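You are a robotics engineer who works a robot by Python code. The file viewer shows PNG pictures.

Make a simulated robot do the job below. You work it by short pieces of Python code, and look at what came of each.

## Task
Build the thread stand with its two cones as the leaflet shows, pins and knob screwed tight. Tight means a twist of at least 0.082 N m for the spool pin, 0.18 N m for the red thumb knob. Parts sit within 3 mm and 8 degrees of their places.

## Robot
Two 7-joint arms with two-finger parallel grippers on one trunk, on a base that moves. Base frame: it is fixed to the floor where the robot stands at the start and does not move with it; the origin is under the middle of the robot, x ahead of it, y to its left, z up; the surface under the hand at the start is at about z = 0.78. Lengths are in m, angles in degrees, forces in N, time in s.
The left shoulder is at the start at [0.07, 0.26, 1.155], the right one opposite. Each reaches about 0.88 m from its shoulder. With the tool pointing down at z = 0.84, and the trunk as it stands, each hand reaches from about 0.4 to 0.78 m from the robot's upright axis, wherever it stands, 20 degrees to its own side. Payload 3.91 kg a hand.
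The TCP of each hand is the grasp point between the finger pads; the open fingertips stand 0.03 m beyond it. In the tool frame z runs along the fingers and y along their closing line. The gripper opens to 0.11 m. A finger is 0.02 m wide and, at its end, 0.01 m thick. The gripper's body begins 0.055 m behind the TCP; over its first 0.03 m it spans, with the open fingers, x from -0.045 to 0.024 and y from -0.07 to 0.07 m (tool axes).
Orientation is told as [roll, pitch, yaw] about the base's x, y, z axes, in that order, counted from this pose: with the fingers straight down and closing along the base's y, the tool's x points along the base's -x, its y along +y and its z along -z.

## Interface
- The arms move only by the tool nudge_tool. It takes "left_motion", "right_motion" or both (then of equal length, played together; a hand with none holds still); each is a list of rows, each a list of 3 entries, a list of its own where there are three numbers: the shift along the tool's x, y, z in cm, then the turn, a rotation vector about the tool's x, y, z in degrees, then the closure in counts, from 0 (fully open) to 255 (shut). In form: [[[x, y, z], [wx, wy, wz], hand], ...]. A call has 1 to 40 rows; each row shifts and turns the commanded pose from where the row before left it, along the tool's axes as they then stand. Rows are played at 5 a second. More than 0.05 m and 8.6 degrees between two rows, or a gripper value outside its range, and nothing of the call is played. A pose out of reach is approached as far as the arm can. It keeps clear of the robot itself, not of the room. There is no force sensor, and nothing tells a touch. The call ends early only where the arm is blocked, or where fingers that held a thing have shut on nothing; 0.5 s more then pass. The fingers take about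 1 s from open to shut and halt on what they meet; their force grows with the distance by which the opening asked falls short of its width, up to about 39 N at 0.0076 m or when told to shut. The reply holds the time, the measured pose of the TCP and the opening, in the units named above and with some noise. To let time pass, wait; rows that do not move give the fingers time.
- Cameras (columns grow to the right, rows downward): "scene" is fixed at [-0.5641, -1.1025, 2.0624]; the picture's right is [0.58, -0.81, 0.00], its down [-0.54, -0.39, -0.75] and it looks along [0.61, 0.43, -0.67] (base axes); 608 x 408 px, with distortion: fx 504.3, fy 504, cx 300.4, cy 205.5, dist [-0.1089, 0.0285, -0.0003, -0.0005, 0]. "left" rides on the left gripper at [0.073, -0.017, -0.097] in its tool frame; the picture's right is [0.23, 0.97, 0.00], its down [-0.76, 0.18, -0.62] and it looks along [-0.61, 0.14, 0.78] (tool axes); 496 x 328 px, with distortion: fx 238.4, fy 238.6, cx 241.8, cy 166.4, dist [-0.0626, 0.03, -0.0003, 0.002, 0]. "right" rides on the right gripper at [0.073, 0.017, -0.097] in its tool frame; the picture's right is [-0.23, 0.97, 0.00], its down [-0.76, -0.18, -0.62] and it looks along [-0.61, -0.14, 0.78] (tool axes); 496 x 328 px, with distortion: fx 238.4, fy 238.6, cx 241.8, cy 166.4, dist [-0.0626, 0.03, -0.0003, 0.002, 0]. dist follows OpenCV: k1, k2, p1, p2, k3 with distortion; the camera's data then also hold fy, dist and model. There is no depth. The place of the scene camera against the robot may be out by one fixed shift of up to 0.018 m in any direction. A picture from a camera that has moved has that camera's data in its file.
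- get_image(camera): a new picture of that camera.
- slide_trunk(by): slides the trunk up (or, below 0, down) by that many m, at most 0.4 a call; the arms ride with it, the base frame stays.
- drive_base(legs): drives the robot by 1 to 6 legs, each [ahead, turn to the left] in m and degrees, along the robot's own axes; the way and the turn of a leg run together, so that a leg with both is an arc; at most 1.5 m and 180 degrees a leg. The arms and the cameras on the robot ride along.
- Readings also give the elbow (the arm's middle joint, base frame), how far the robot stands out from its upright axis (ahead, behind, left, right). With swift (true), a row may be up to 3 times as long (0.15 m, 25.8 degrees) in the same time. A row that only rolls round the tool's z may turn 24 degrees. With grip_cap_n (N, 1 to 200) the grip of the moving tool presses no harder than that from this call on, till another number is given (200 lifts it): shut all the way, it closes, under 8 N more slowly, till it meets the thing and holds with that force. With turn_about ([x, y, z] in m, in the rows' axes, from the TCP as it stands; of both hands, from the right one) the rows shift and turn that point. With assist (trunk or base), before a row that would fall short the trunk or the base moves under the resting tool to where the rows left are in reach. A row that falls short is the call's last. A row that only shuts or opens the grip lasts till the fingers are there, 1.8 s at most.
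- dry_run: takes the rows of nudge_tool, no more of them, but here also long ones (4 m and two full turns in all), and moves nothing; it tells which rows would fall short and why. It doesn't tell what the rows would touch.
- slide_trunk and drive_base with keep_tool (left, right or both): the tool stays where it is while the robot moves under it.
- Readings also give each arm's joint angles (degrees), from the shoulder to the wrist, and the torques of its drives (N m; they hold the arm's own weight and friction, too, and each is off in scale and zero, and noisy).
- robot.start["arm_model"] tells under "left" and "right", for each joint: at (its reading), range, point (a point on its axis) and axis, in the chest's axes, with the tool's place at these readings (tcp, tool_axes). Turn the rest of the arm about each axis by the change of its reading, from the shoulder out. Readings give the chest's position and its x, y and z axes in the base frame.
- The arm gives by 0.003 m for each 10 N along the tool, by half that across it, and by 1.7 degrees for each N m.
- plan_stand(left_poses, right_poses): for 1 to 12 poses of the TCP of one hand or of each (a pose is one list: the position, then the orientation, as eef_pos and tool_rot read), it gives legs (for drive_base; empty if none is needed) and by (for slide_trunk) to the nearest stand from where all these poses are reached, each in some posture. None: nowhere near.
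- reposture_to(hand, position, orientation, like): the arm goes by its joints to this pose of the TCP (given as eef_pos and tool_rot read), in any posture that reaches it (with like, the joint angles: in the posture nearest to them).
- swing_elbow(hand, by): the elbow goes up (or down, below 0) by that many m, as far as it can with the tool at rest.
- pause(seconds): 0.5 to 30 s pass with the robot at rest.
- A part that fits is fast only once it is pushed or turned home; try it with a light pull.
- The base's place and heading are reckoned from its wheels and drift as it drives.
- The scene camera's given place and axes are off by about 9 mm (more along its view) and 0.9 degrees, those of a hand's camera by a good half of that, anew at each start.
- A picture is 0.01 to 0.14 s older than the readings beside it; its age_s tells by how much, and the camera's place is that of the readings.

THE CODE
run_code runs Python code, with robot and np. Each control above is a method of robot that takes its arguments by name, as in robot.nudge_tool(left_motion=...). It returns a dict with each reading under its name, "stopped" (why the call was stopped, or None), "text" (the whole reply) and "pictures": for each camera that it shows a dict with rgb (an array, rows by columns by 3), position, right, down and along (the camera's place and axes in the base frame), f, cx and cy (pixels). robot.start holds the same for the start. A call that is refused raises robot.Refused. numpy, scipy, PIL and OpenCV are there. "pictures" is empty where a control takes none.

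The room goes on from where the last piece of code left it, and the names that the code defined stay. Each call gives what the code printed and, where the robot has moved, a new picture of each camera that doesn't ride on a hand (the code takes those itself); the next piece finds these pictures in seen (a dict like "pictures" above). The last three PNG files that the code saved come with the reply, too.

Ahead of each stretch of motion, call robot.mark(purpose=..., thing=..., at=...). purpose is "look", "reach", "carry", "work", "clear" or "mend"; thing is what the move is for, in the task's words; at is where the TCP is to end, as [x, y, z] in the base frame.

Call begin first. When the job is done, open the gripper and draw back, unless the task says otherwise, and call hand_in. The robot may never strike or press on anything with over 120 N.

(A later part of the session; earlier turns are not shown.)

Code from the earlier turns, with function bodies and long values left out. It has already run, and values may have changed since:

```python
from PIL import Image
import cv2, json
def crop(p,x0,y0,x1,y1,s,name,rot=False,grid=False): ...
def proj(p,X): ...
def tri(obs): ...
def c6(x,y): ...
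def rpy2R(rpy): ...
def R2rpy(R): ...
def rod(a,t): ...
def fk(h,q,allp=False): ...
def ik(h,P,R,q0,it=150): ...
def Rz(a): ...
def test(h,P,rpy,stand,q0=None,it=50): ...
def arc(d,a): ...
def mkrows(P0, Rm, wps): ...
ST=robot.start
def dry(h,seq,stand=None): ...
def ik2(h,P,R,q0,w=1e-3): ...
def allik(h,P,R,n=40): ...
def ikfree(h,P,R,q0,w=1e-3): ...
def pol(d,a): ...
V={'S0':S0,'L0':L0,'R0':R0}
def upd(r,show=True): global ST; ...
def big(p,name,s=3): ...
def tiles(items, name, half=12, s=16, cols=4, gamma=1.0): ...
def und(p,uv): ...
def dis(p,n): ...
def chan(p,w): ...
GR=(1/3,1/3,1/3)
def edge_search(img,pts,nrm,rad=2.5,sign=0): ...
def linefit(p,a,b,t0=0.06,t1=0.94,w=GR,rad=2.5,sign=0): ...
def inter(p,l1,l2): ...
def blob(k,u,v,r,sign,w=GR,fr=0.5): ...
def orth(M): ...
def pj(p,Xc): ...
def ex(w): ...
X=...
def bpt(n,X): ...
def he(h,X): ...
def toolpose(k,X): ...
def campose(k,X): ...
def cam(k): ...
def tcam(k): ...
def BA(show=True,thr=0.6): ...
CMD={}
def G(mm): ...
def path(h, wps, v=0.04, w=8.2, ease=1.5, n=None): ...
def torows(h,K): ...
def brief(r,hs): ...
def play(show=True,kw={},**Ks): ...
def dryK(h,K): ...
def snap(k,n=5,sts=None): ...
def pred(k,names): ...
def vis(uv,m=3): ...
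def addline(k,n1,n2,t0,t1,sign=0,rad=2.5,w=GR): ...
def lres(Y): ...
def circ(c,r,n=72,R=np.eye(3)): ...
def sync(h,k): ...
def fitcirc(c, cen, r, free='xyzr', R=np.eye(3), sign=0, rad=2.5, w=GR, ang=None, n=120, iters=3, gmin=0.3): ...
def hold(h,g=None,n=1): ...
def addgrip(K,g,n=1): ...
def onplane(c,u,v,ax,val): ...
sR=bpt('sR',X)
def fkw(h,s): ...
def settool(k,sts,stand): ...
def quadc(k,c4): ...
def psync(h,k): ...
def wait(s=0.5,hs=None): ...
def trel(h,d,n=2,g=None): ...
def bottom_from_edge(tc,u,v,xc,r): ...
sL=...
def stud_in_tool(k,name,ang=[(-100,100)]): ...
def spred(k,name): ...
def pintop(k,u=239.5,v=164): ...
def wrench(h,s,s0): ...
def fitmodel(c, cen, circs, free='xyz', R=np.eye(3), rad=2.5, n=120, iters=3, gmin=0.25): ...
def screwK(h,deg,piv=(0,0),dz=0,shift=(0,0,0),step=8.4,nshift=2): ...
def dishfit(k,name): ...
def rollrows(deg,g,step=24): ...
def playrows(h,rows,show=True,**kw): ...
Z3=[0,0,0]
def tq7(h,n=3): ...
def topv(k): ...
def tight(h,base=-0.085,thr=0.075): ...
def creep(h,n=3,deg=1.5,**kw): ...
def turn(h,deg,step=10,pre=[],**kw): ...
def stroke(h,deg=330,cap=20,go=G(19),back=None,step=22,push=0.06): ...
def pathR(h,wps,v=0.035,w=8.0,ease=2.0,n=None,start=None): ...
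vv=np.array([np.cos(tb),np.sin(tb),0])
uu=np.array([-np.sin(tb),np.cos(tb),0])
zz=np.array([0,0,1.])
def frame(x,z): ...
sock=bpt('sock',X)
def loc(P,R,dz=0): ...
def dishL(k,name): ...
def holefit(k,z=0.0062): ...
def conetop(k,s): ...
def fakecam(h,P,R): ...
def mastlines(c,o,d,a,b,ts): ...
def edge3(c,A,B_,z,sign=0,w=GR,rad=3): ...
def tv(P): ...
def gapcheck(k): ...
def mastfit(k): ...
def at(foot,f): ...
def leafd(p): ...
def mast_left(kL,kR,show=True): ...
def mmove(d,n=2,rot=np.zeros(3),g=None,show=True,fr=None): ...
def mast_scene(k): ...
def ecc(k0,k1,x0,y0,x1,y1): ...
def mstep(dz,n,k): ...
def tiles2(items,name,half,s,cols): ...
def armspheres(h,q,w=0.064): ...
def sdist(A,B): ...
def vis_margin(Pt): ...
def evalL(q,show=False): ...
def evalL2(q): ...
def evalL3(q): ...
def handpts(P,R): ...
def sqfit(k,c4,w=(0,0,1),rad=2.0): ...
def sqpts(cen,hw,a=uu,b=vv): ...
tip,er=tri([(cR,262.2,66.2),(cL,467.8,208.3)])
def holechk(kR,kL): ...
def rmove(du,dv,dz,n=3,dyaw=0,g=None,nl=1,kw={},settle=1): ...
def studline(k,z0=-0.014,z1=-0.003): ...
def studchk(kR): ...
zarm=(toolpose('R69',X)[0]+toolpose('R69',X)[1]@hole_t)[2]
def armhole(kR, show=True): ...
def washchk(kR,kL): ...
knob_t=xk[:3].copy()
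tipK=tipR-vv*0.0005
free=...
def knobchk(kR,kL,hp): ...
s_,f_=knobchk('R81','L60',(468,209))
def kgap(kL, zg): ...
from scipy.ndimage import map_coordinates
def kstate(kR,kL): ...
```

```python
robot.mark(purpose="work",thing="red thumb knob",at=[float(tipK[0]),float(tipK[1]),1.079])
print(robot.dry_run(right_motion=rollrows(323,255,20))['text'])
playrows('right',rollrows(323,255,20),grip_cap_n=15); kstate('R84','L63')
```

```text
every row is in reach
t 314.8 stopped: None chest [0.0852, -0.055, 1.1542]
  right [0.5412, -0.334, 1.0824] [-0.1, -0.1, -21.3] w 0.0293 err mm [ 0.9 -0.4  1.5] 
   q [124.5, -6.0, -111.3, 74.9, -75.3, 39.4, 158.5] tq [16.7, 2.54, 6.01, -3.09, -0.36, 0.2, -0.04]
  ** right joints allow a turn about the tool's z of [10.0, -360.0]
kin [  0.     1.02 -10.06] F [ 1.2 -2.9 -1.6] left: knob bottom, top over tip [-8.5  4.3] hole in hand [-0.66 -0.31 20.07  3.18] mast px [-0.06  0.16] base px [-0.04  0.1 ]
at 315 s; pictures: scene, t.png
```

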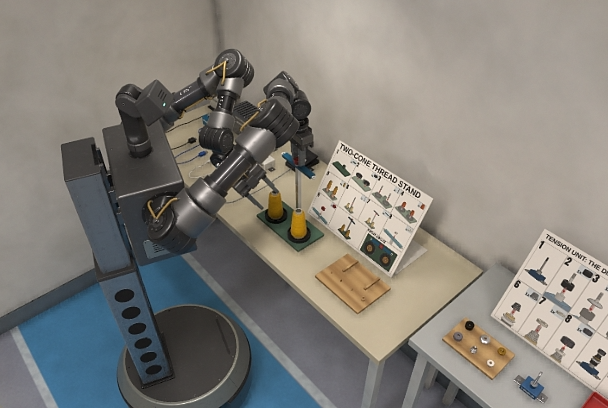

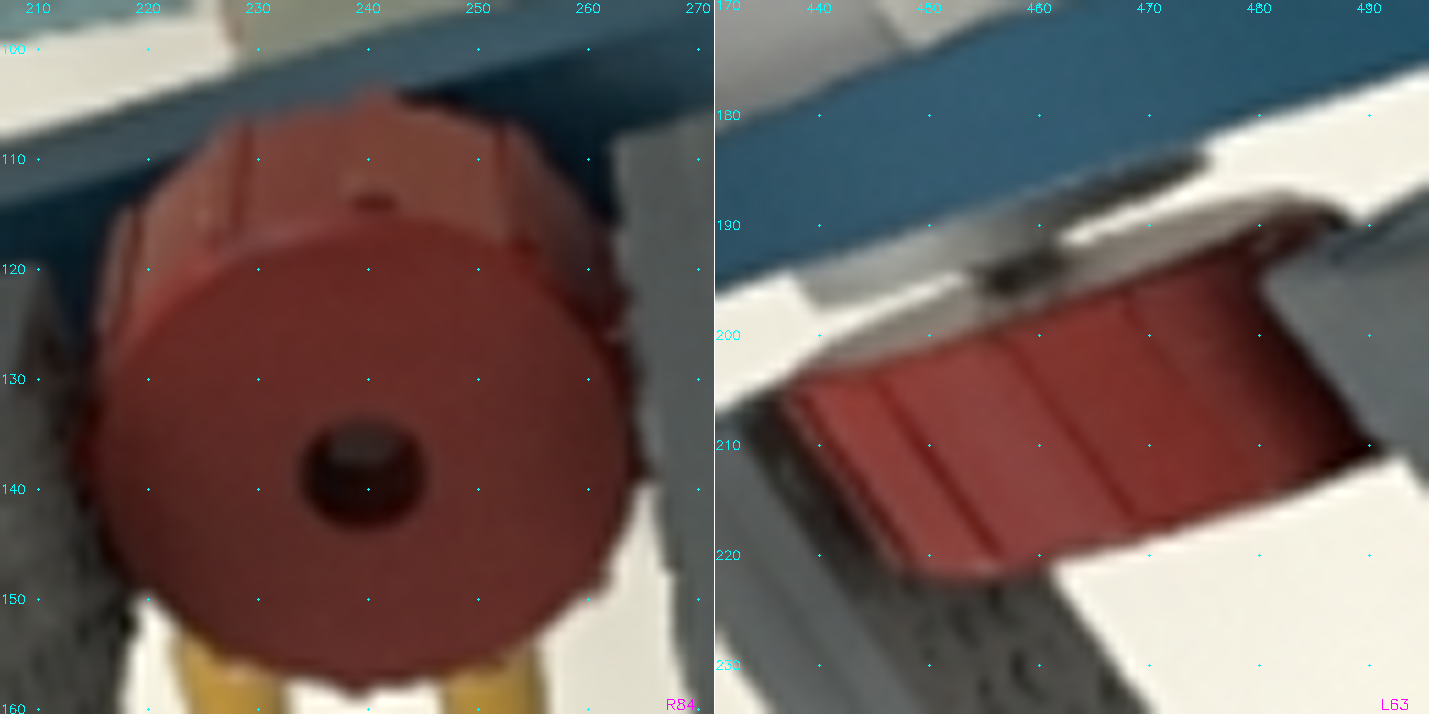

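```python
stroke('right',330,cap=14,go=G(38),step=22,push=0.09); kstate('R85','L64')
```

```text
t 323.1 stopped: None chest [0.0872, -0.0545, 1.1555]
  right [0.5403, -0.3348, 1.0794] [0.0, -0.2, -21.4] w 0.0288 err mm [-0.  -1.2 -0.6] 
   q [124.3, -5.6, -111.0, 75.6, -75.2, 38.8, 159.1] tq [17.51, 2.89, 6.6, -3.38, -0.35, 0.21, -0.04]
  ** right joints allow a turn about the tool's z of [10.0, -360.0]
kin [ -0.4   -0.28 -11.94] F [ 1.4 -3.   0.4] left: knob bottom, top over tip [-9.3  3.6] hole in hand [-2.78 -0.57 20.07  3.23] mast px [-0.17  0.32] base px [-0.28  0.13]
at 323 s; pictures: scene, t.png
```

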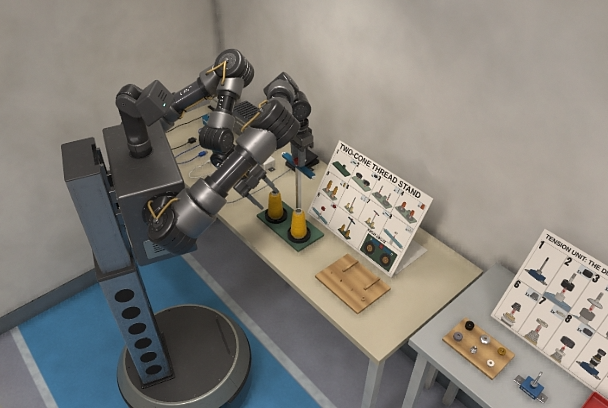

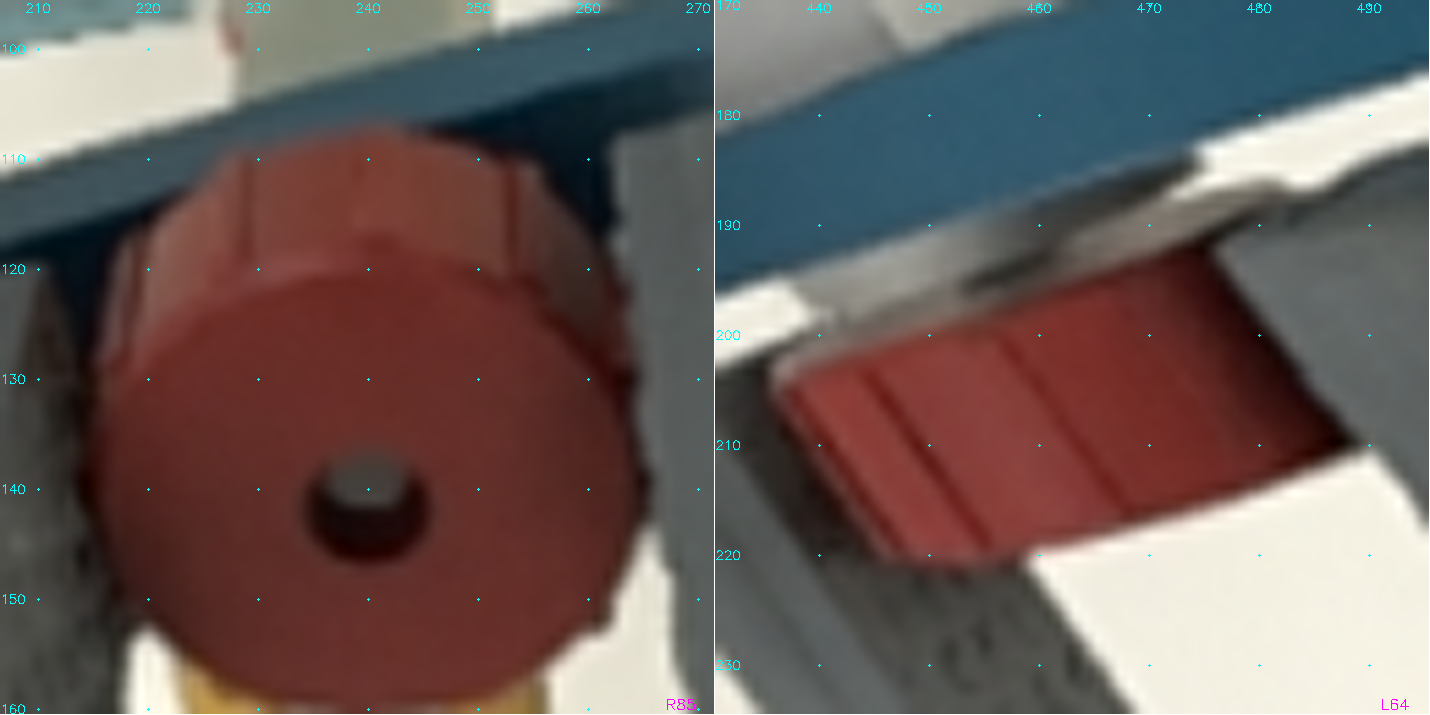

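```python
stroke('right',330,cap=14,go=G(38),step=22,push=0.09); kstate('R86','L65')
if not ST['stopped'] and ST['right_joint torques'][6]<0.04:
    stroke('right',330,cap=14,go=G(38),step=22,push=0.09); kstate('R87','L66')
```

```text
t 331.8 stopped: None chest [0.0871, -0.0561, 1.156]
  right [0.5435, -0.3347, 1.0784] [0.0, -0.1, -21.2] w 0.028 err mm [ 3.2 -1.1 -0.7] 
   q [125.6, -6.1, -114.0, 76.4, -71.4, 40.8, 160.6] tq [17.22, 2.41, 6.63, -4.82, -0.32, 0.18, -0.04]
  ** right joints allow a turn about the tool's z of [10.0, -360.0]
kin [ -0.28   1.8  -13.55] F [ 2.6  0.7 -0.5] left: knob bottom, top over tip [-10.7   2.3] hole in hand [-2.25 -0.59 20.07  3.23] mast px [-0.12  0.07] base px [-0.03  0.14]
t 341.1 stopped: None chest [0.0874, -0.0563, 1.1558]
  right [0.5421, -0.3332, 1.0777] [-0.1, 0.0, -21.3] w 0.0281 err mm [ 1.8  0.4 -0.5] 
   q [125.1, -6.0, -113.0, 76.1, -72.8, 40.1, 159.9] tq [17.33, 2.44, 6.08, -4.5, -0.28, 0.23, -0.19]
  ** right joints allow a turn about the tool's z of [10.0, -360.0]
kin [ -0.02   0.9  -13.93] F [ 1.9  0.  -0.6] left: knob bottom, top over tip [-11.2   1.7] hole in hand [-2.51 -0.57 20.07  3.14] mast px [-0.    0.29] base px [-0.05  0.22]
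at 341 s; pictures: scene, t.png
```

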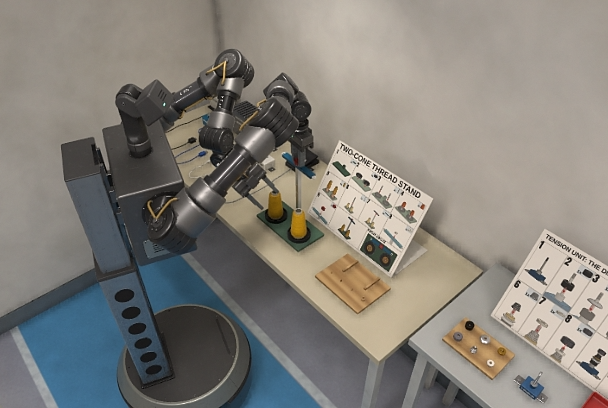

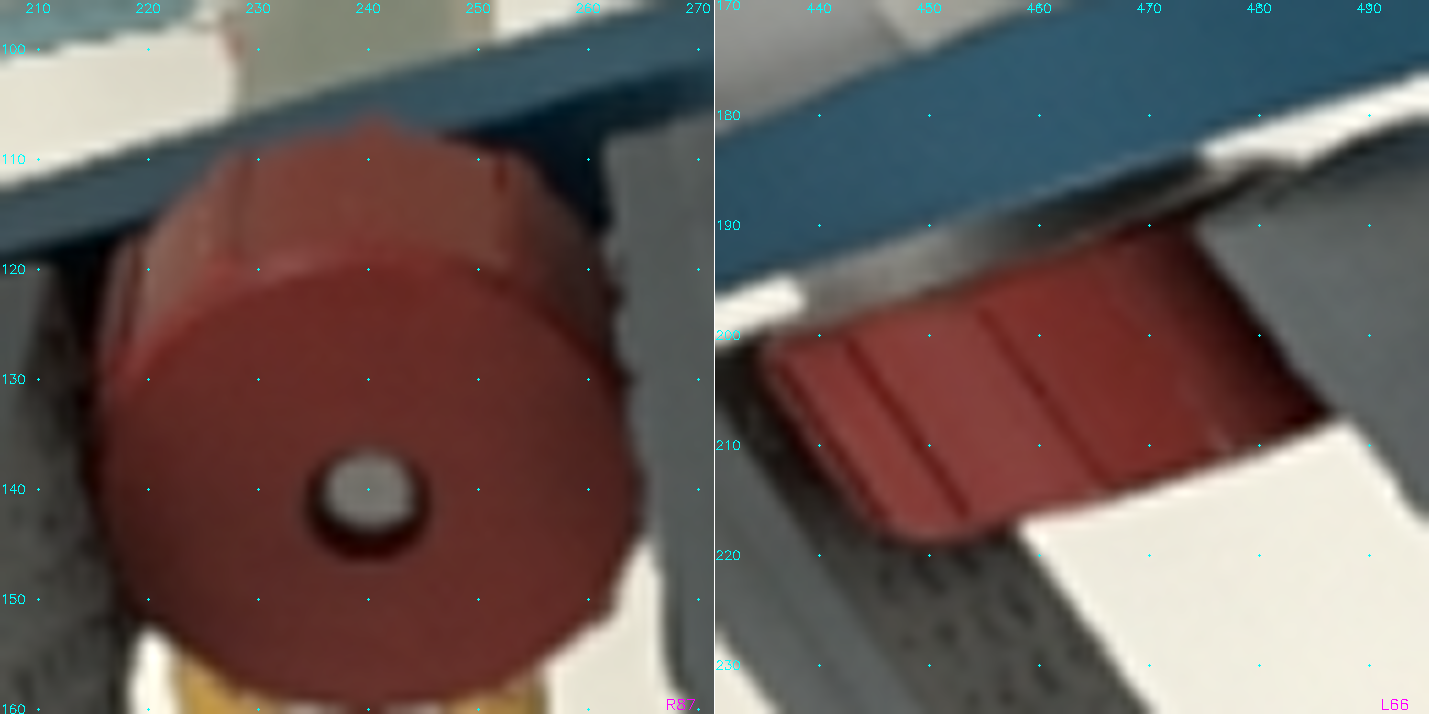

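```python
cL=cam('L59'); t_=tip+s_*studline('L59',-0.009,-0.003)[0].mean()/1e3
def prof(kL,r,z0,z1,w,an=(-20,-10,0,10,20),sg=1):
    a=chan(V[kL],w); out=[]; zs=np.arange(z0,z1,0.00005)
    for x in np.radians(an):
        uv=proj(cL,t_+r*(-f_*np.cos(x)+s_*np.sin(x))+np.outer(zs,zz)); p=map_coordinates(a,[uv[:,1],uv[:,0]],order=3); g=np.gradient(p)*sg; out.append(zs[g.argmax()])
    return np.round(np.median(out)*1e3,2)
print('washer top',prof('L59',0.011,-0.0145,-0.010,GR,an=(-55,-45,-35,35,45,55)),'tip',prof('L59',0.002,-0.0005,0.002,GR),'knob bottom L59',prof('L59',0.014,0.003,0.007,(0,1,0),sg=-1),'top',prof('L59',0.014,0.015,0.02,(0,1,0)))
for k in ('L62','L63','L64','L65','L66'):
    zb=kgap(k,0)/1e3
    a=chan(V[k],(1,0,0)); zs=np.arange(-0.019,-0.014,0.00005); o=[]
    for du in (-0.045,-0.04,-0.035):
        uv=proj(cL,t_+uu*du-vv*0.011+np.outer(zs,zz)); p=map_coordinates(a,[uv[:,1],uv[:,0]],order=3); o.append(zs[np.gradient(p).argmax()])
    print(k,prof(k,0.014,zb[0]-0.001,zb[0]+0.0015,(0,1,0),an=(-40,-30,-20),sg=-1),prof(k,0.014,zb[1]-0.002,zb[1]+0.002,(0,1,0),an=(0,10,20)),'arm top',np.round(np.median(o)*1e3,2))
```

```text
washer top -11.5 tip 0.85 knob bottom L59 4.2 top 17.95
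L62 -8.15 5.6 arm top -15.25
L63 -8.8 5.0 arm top -14.6
L64 -9.6 4.25 arm top -14.5
L65 -11.7 3.05 arm top -14.8
L66 -11.8 2.35 arm top -14.5
at 341 s; pictures: none, as the robot has not moved
```

```python
pre=[[Z3,Z3,G(38)]]+rollrows(-240,G(38))+[[Z3,Z3,255]]+[[[0,0,0.15],Z3,255]]
for i in range(5):
    t=turn('right',40,12,pre=pre if i==0 else [],grip_cap_n=14)
    snap('L67',2); bs=ecc('L58','L67',185,5,275,80); print(bs)
    if t>0.1 or ST['stopped'] or np.abs(bs).max()>1: break
kstate('R88','L67')
```

```text
turn 40 tq 0.005 w 0.0288 q7 -33.3 [0.5425, -0.3352, 1.0783]
[-0.09  0.22]
turn 40 tq 0.015 w 0.0288 q7 1.3 [0.5418, -0.3351, 1.0772]
[0.03 0.16]
turn 40 tq 0.155 w 0.0288 q7 40.3 [0.5418, -0.335, 1.0771]
[-0.02  0.12]
kin [  1.14   0.27 -14.8 ] F [ 1.1 -1.4 -2.6] left: knob bottom, top over tip [-11.8   1.3] hole in hand [-1.96 -0.77 20.07  3.14] mast px [-0.14  0.16] base px [-0.03  0.11]
at 350 s; pictures: scene, t.png
```

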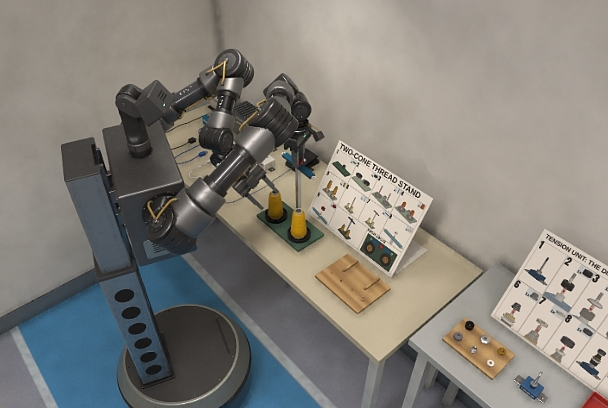

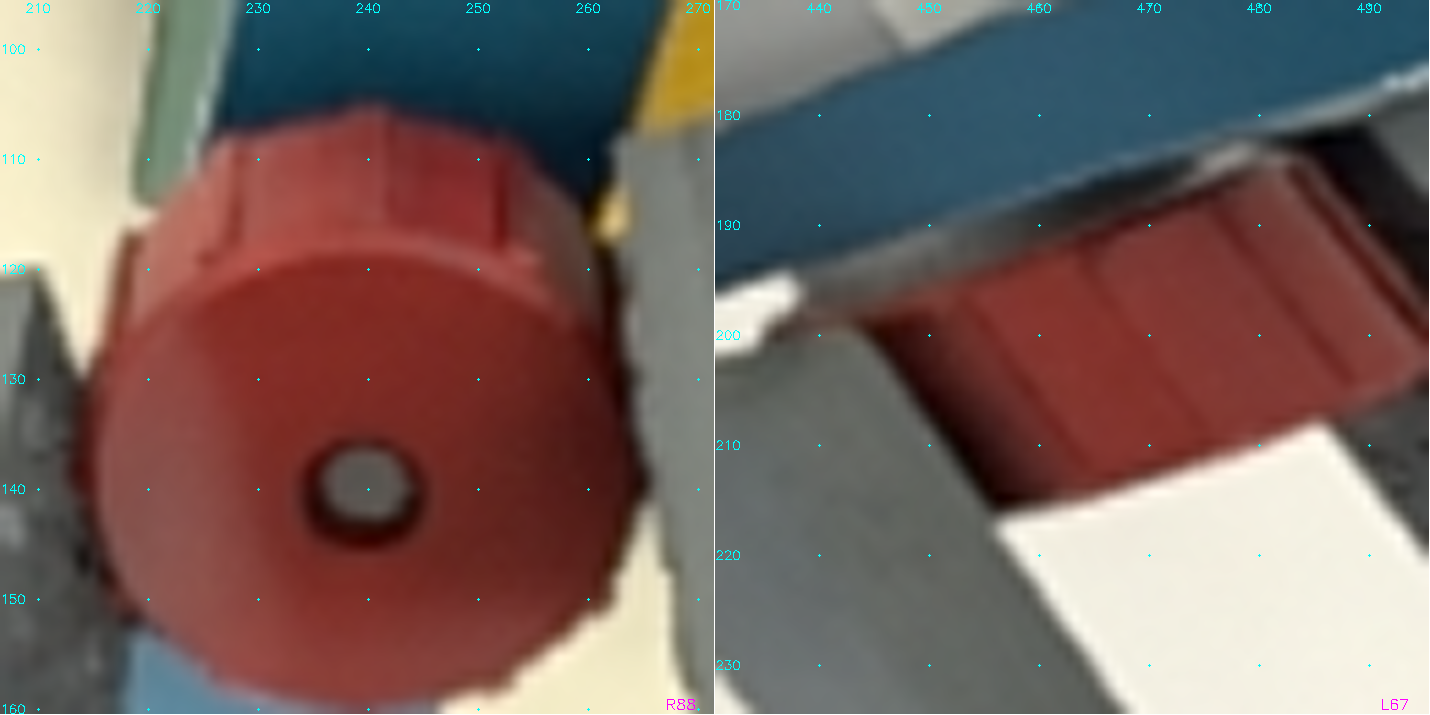

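```python
hist=[]
for i in range(4):
    t=turn('right',7,3,pre=[[[0,0,0.1],Z3,255]] if i==0 else [],grip_cap_n=27); hist.append(t)
    snap('L68',2); bs=ecc('L58','L68',185,5,275,80); print(bs)
    if t>0.28 or ST['stopped'] or np.abs(bs).max()>1: break
kstate('R89','L68')
tiles([('R88',239,128),('R89',239,128),('L67',463,202),('L68',463,202)],'t.png',half=32,s=10,cols=2,gamma=0.8)
```

```text
turn 7 tq 0.075 w 0.0284 q7 48.3 [0.5419, -0.335, 1.0771]
[0.08 0.09]
turn 7 tq 0.195 w 0.0284 q7 54.4 [0.542, -0.3351, 1.0771]
[0.04 0.14]
turn 7 tq 0.245 w 0.0284 q7 63.1 [0.5416, -0.3351, 1.0771]
[0.12 0.11]
turn 7 tq 0.365 w 0.0284 q7 69.0 [0.5418, -0.3348, 1.0771]
[-0.06  0.06]
kin [  1.46   0.95 -14.86] F [ 1.2 -1.5 -2.7] left: knob bottom, top over tip [-12.7 -11. ] hole in hand [-1.94 -0.62 20.07  3.06] mast px [-0.14  0.12] base px [-0.08  0.08]
at 355 s; pictures: scene, t.png
```

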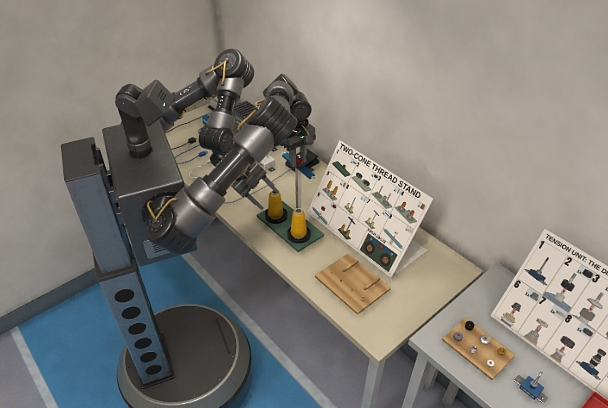

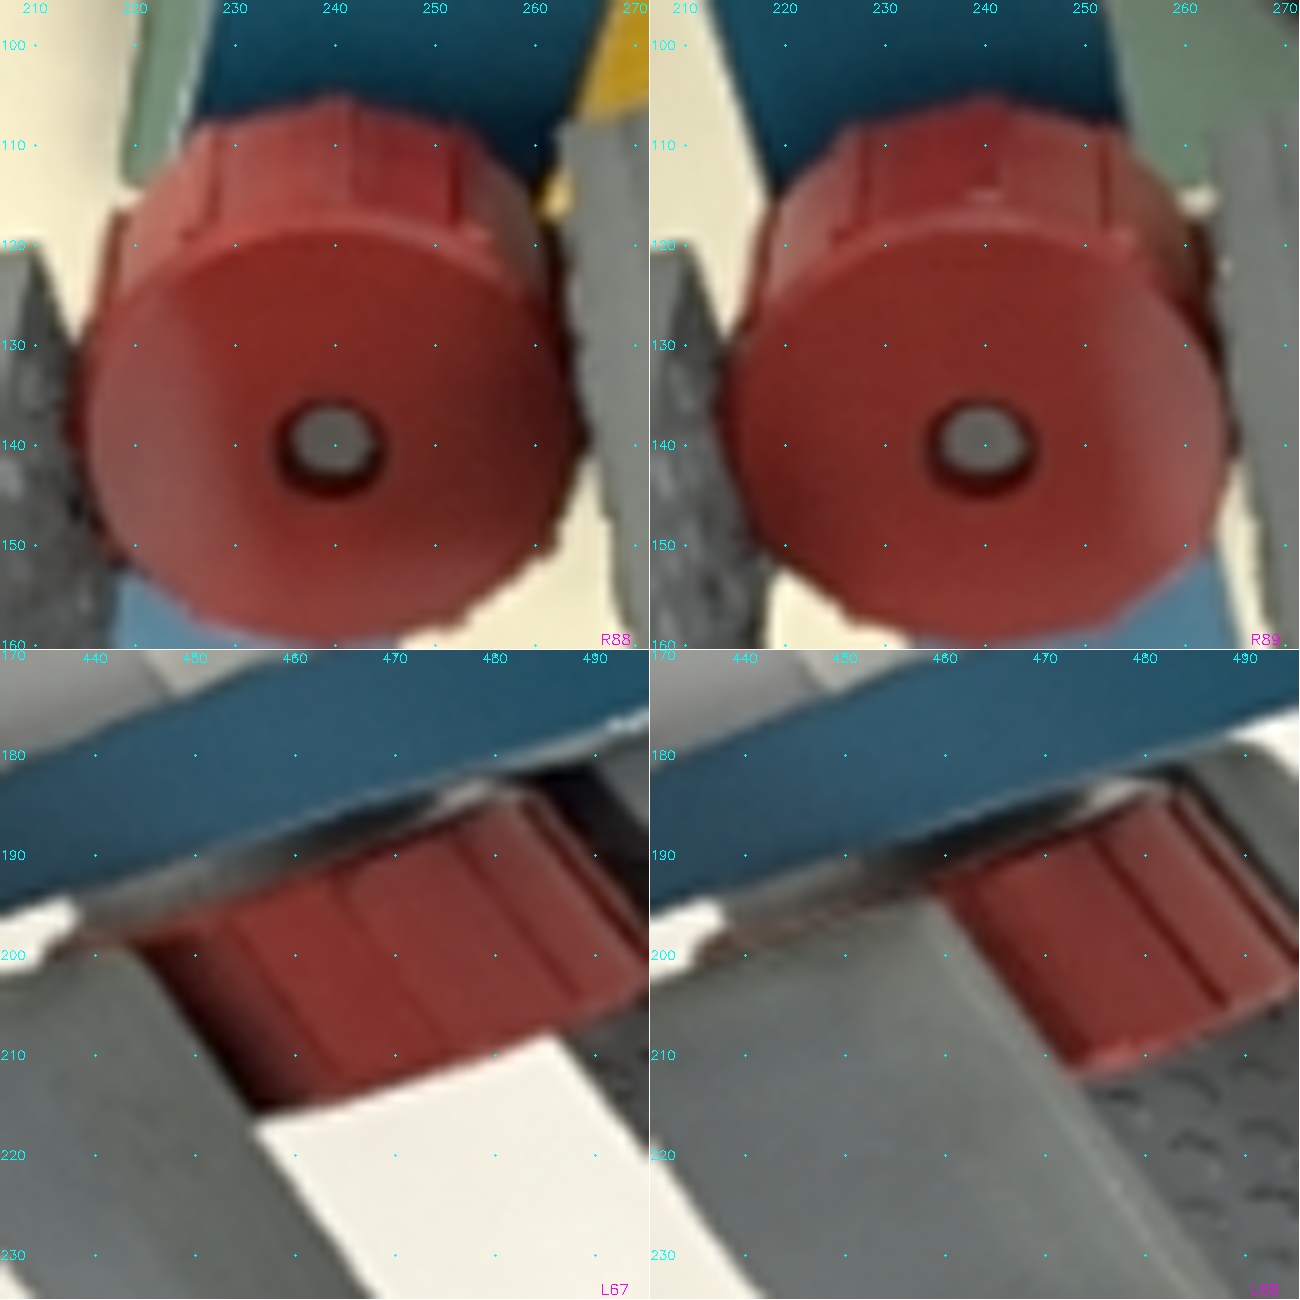

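```python
m=tq7('right',3); print('over zero',m+0.085)
```

```text
tq7 [0.28, 0.31, 0.2, 0.2] mean 0.247
over zero 0.3325
at 356 s; pictures: scene
```

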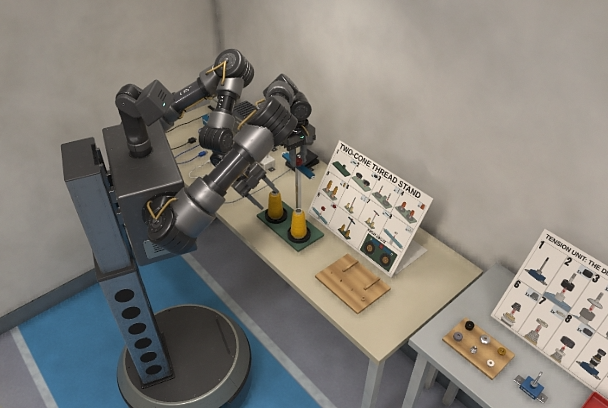

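```python
cR=cam('R89'); o=np.r_[tipK[:2],zarm]; big(V['R89'],'r.png',3)
for sg in (1,-1):
    E,uv=edge3(cR,o-uu*0.022+vv*sg*0.011,o-uu*0.065+vv*sg*0.011,zarm,w=(-1,0,1),rad=7); d=E[0]-E[1]; print(sg,np.round((E-o)@vv*1e3,2),np.degrees(np.arctan2(d[1],d[0]))-74.86,np.round(uv))
for k in ('L45','L52','L58','L68'): print(k,ecc('L45',k,385,100,425,140),ecc('L45',k,185,5,275,80))
```

```text
1 [9.99 9.1 ] -1.1962456825451682 [[212.  94.]
 [181.   8.]]
-1 [-11.74 -14.55] -3.777531898695784 [[250.  83.]
 [230.  -9.]]
L45 [0. 0.] [0. 0.]
L52 [ 0.11 -0.09] [ 0.04 -0.06]
L58 [ 0.24 -0.22] [ 0.18 -0.16]
L68 [ 0.29 -0.17] [ 0.08 -0.09]
at 356 s; pictures: r.png
```

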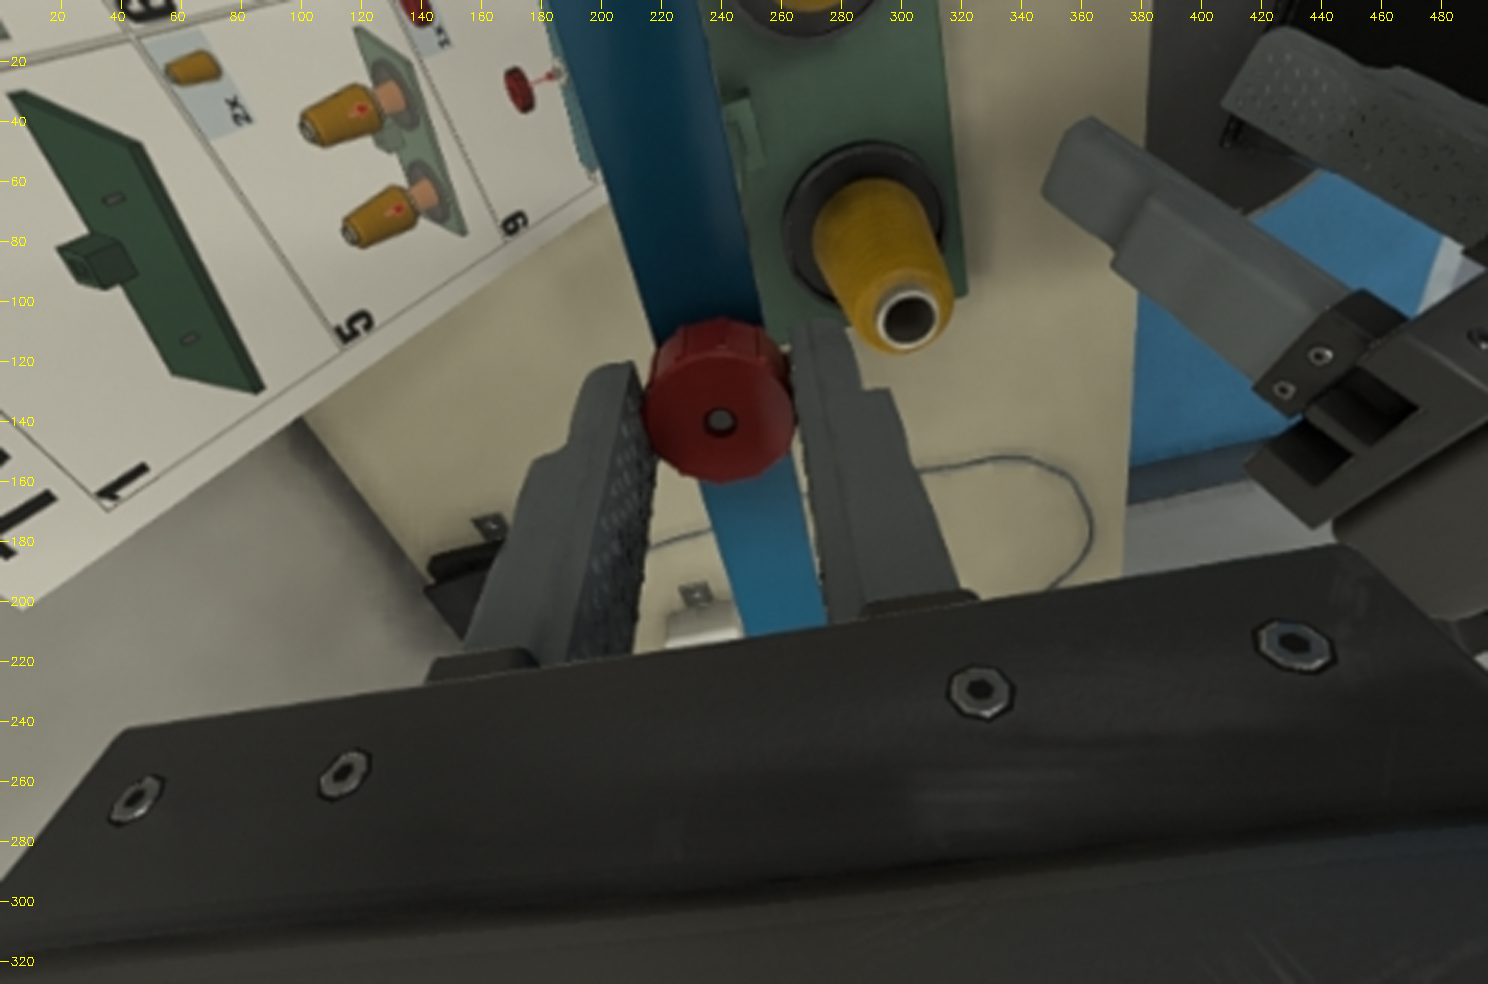

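```python
P0=CMD['right']['P']; Pe=P0+zz*0.06-uu*0.2-vv*0.06
robot.mark(purpose="clear",thing="red thumb knob",at=[float(a) for a in Pe])
playrows('right',[[Z3,Z3,G(64)]],grip_cap_n=200); snap('L69'); snap('R90')
print(ecc('L45','L69',385,100,425,140),ecc('L45','L69',185,5,275,80))
KR=path('right',[(P0+zz*0.04-uu*0.005,None,None),(P0+zz*0.058-uu*0.06-vv*0.012,None,None),(Pe,None,None)],v=0.035,ease=2)
cl=CMD['left']; KL=pathR('left',[(cl['P']-cl['R'][:,2]*0.04+uu*0.02,None,None)],n=len(KR)); dR=dryK('right',KR); dL=dryK('left',KL); print(dR,'|',dL,KL[-1])
if dR.startswith('every'):
    if dL.startswith('every'): play(right=KR,left=KL)
    else: play(right=KR)
    snap('R91'); snap('L70'); snap('S8'); big(V['R91'],'r.png',3); big(V['L70'],'l.png',3); crop(V['S8'],230,120,400,330,5,'s.png')
```

```text
t 357.2 stopped: None chest [0.087, -0.0549, 1.1558]
  right [0.543, -0.3333, 1.0759] [-0.2, 0.0, 70.8] w 0.0635 err mm [2.7 0.3 0.2] 
   q [126.0, -6.1, -114.9, 77.2, -69.9, 41.0, 69.5] tq [17.78, 2.74, 6.65, -4.12, -0.3, 0.21, -0.09]
  ** right joints allow a turn about the tool's z of [110.0, -270.0]
[ 0.35 -0.07] [ 0.09 -0.05]
every row is in reach | left hand would fall short: row 8, 9 (row 8: joint 4 at its end (1 is at the shoulder); short by 0.004 m and 0.0 degrees; the last pose is in reach with the trunk moved by -0.05 m; with assist the robot looks for a place from which the rows are in reach) [   0.4061   -0.2437    1.0101   32.0036  -22.4288 -120.2564  106.6364]
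t 359.7 stopped: None chest [0.0872, -0.0547, 1.1552]
  right [0.4308, -0.51, 1.1371] [-0.2, 0.0, 70.8] w 0.0635 err mm [0.6 1.  1.4] 
   q [138.5, 17.8, -126.9, 92.7, -69.4, 44.5, 54.8] tq [16.14, -1.8, 6.24, -4.96, -0.43, 0.28, -0.12]
  ** right joints allow a turn about the tool's z of [120.0, -230.0]
at 360 s; pictures: scene, r.png, l.png, s.png
```

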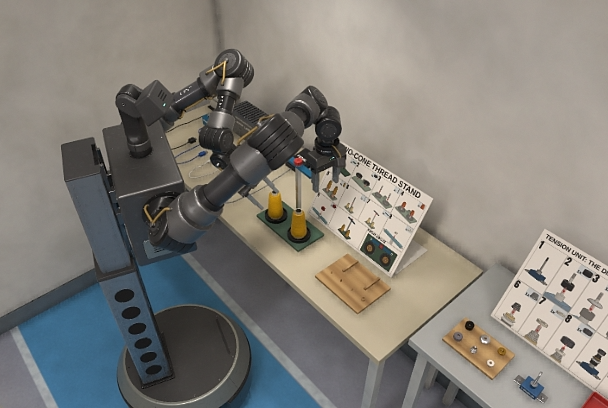

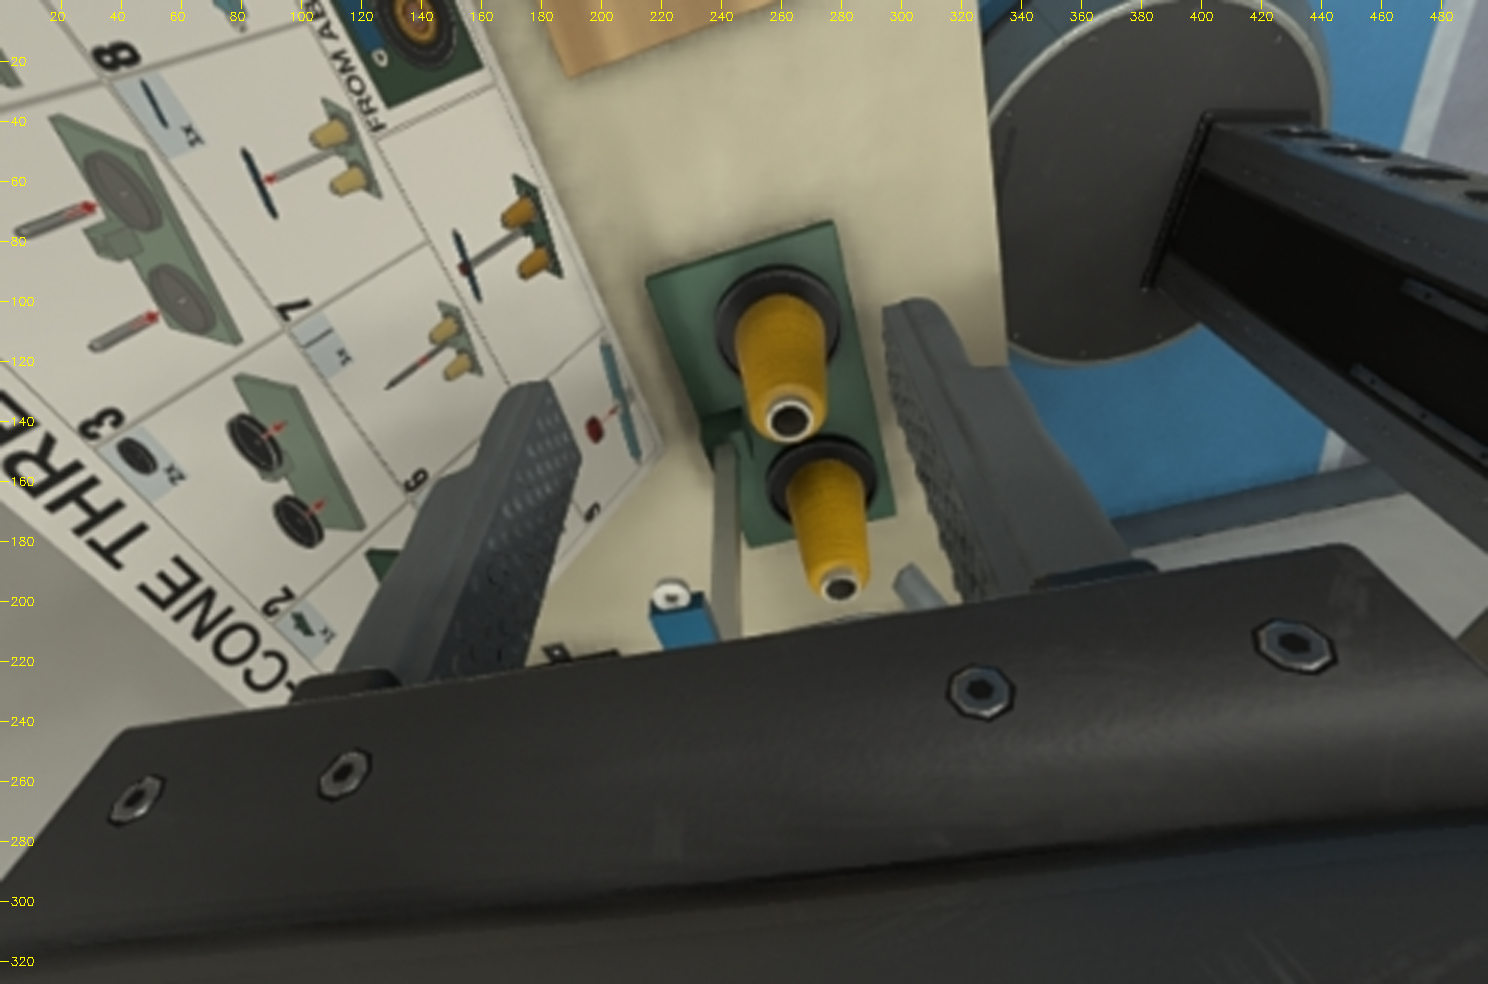

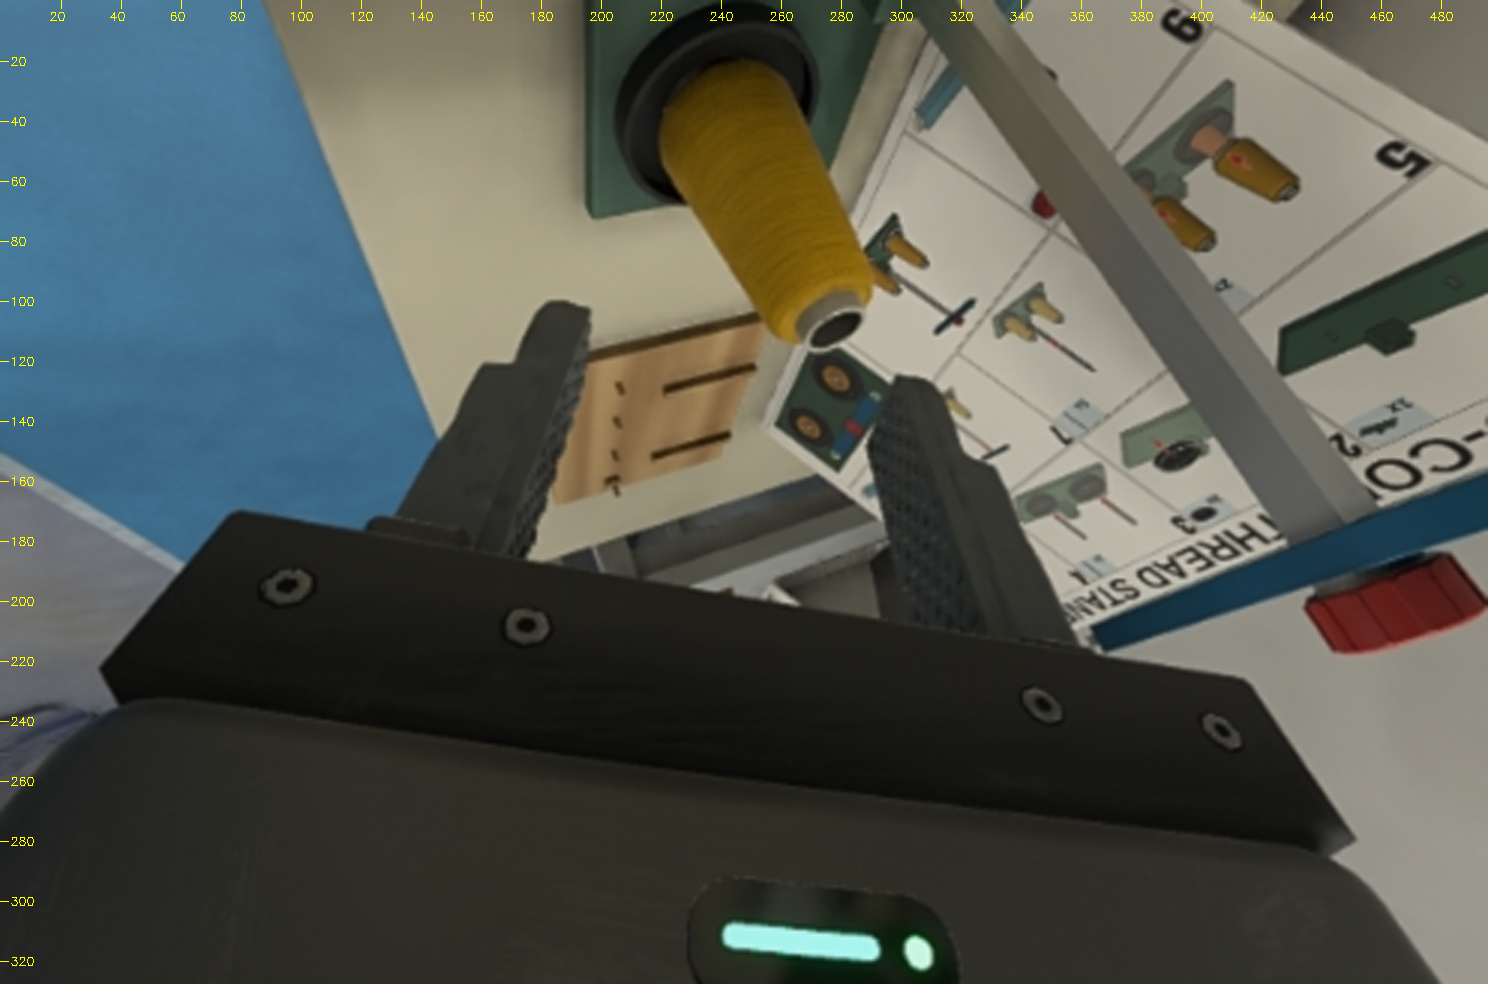

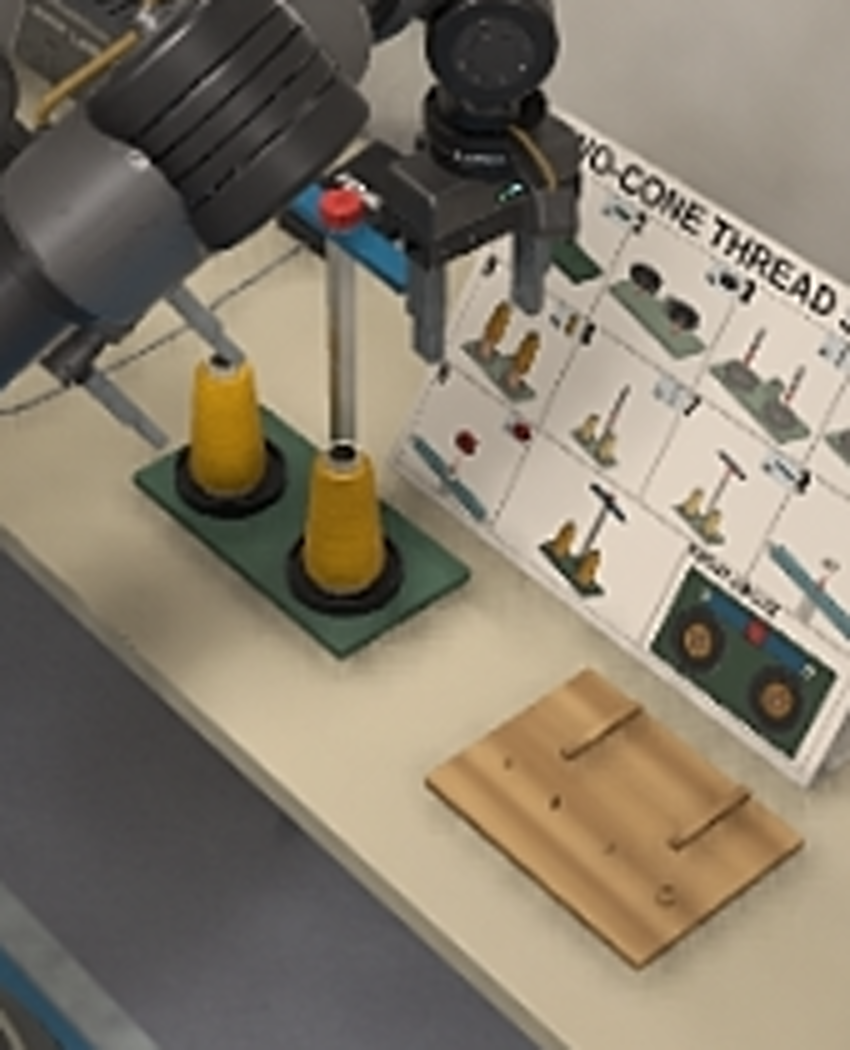

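```python
P,R=toolpose('L70',X); F=np.array([P+R@[x,y,0.03] for x in (-.01,.01) for y in (-.042,-.032,.032,.042)])
for n_,s0 in (('left cone',sL),('right cone',sR)): print(n_,min(np.hypot(max(0,np.hypot(*(f[:2]-s0[:2]))-0.018),f[2]-0.908) for f in F))
print('mast',min(np.hypot(*(f[:2]-sock[:2])) for f in F)-0.01)
print(ecc('L45','L70',385,100,425,140),ecc('L45','L70',185,5,275,80))
cR=cam('R90'); o=np.r_[tipK[:2],zarm]
for sg in (1,-1):
    E,uv=edge3(cR,o-uu*0.02+vv*sg*0.011,o-uu*0.055+vv*sg*0.011,zarm,w=(-1,0,1),rad=6); d=E[0]-E[1]; print('arm skew',np.degrees(np.arctan2(d[1],d[0]))-74.86)
x,e_,_=fitcirc(cR,np.r_[tipK[:2],1.0587],0.0032,'xyr',sign=1,w=(1,-1,0),rad=4); print('knob over socket mm',(x[:3]-sock)@uu*1e3,(x[:3]-sock)@vv*1e3,x[3])
Image.fromarray(cv2.resize(np.vstack([V['S0']['rgb'][80:408,150:608],V['S8']['rgb'][80:408,150:608]]),None,fx=2.3,fy=2.3,interpolation=cv2.INTER_CUBIC)).save('s.png')
tiles([('L70',463,195)],'t.png',half=32,s=11,cols=1,gamma=0.8)
```

```text
left cone 0.07826223001732056
right cone 0.08511425656041907
mast 0.07614422133745474
[0.16 0.15] [-0.04 -0.04]
arm skew -1.0747900130559884
arm skew -2.8755976396048624
knob over socket mm 1.6643893162531909 0.8591445209196652 0.0030850101143083614
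at 360 s; pictures: s.png, t.png
```

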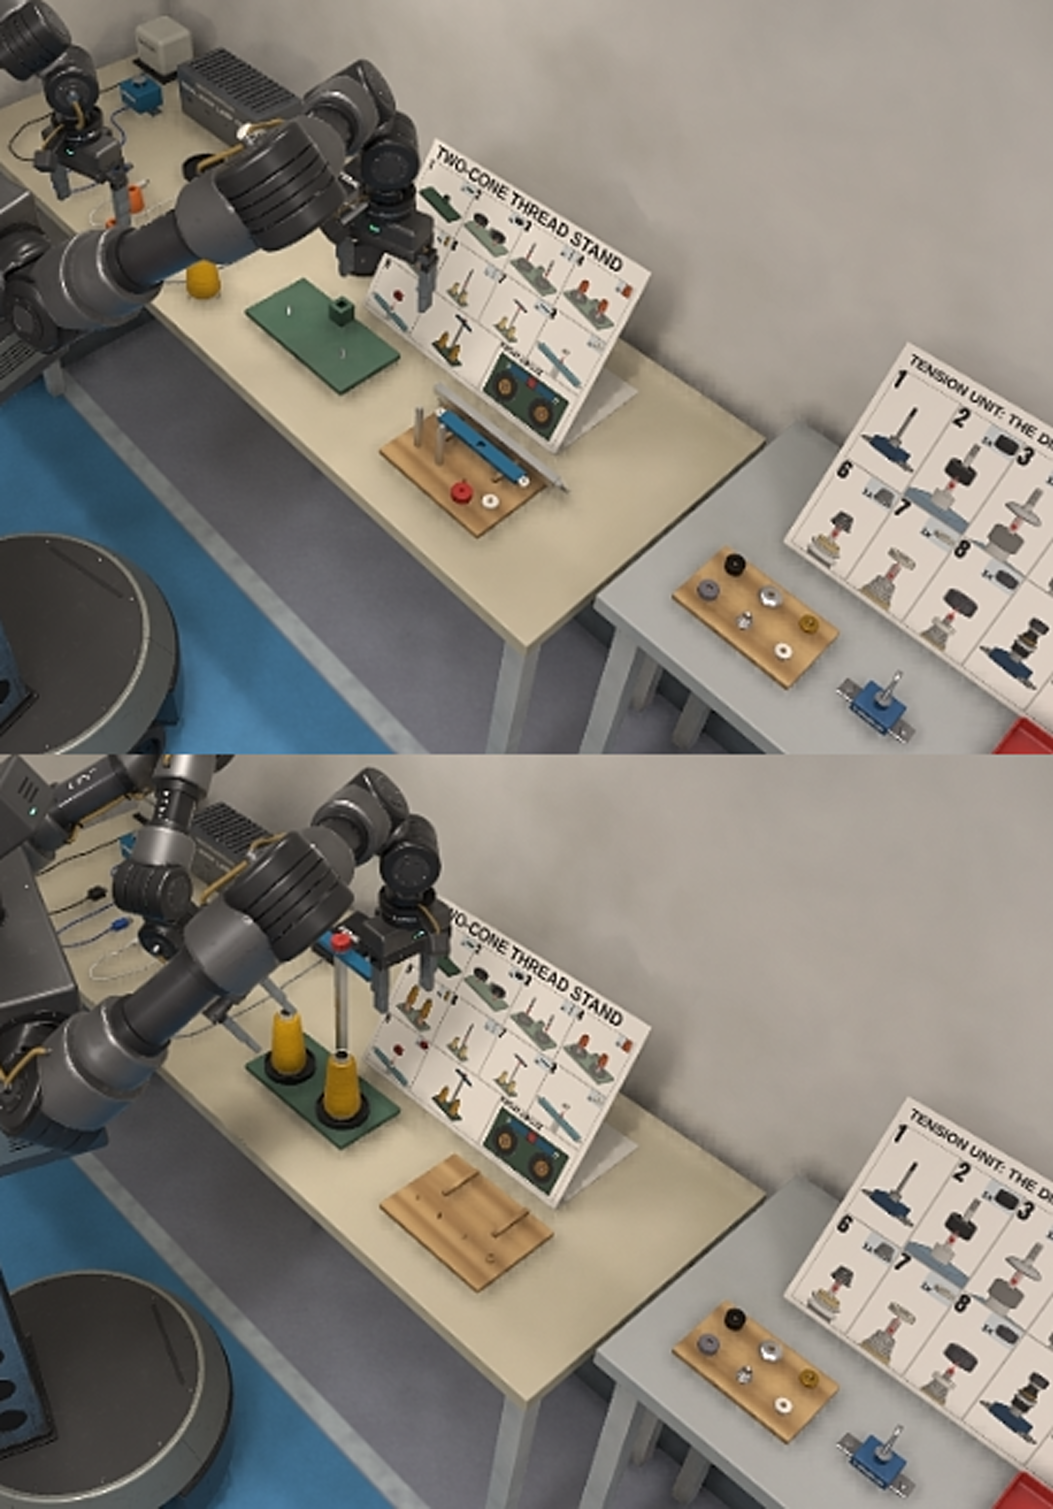

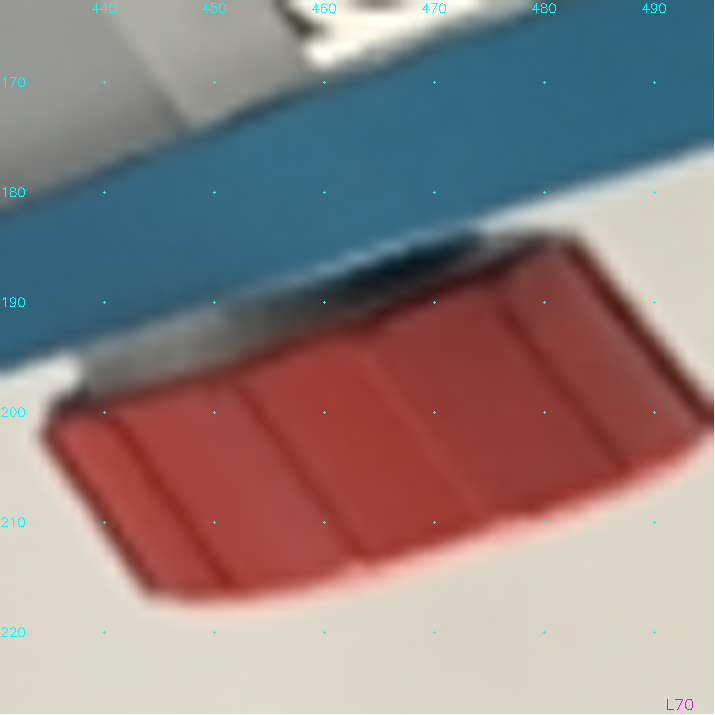

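Request:
hand_in()

```text
Handed in.
```

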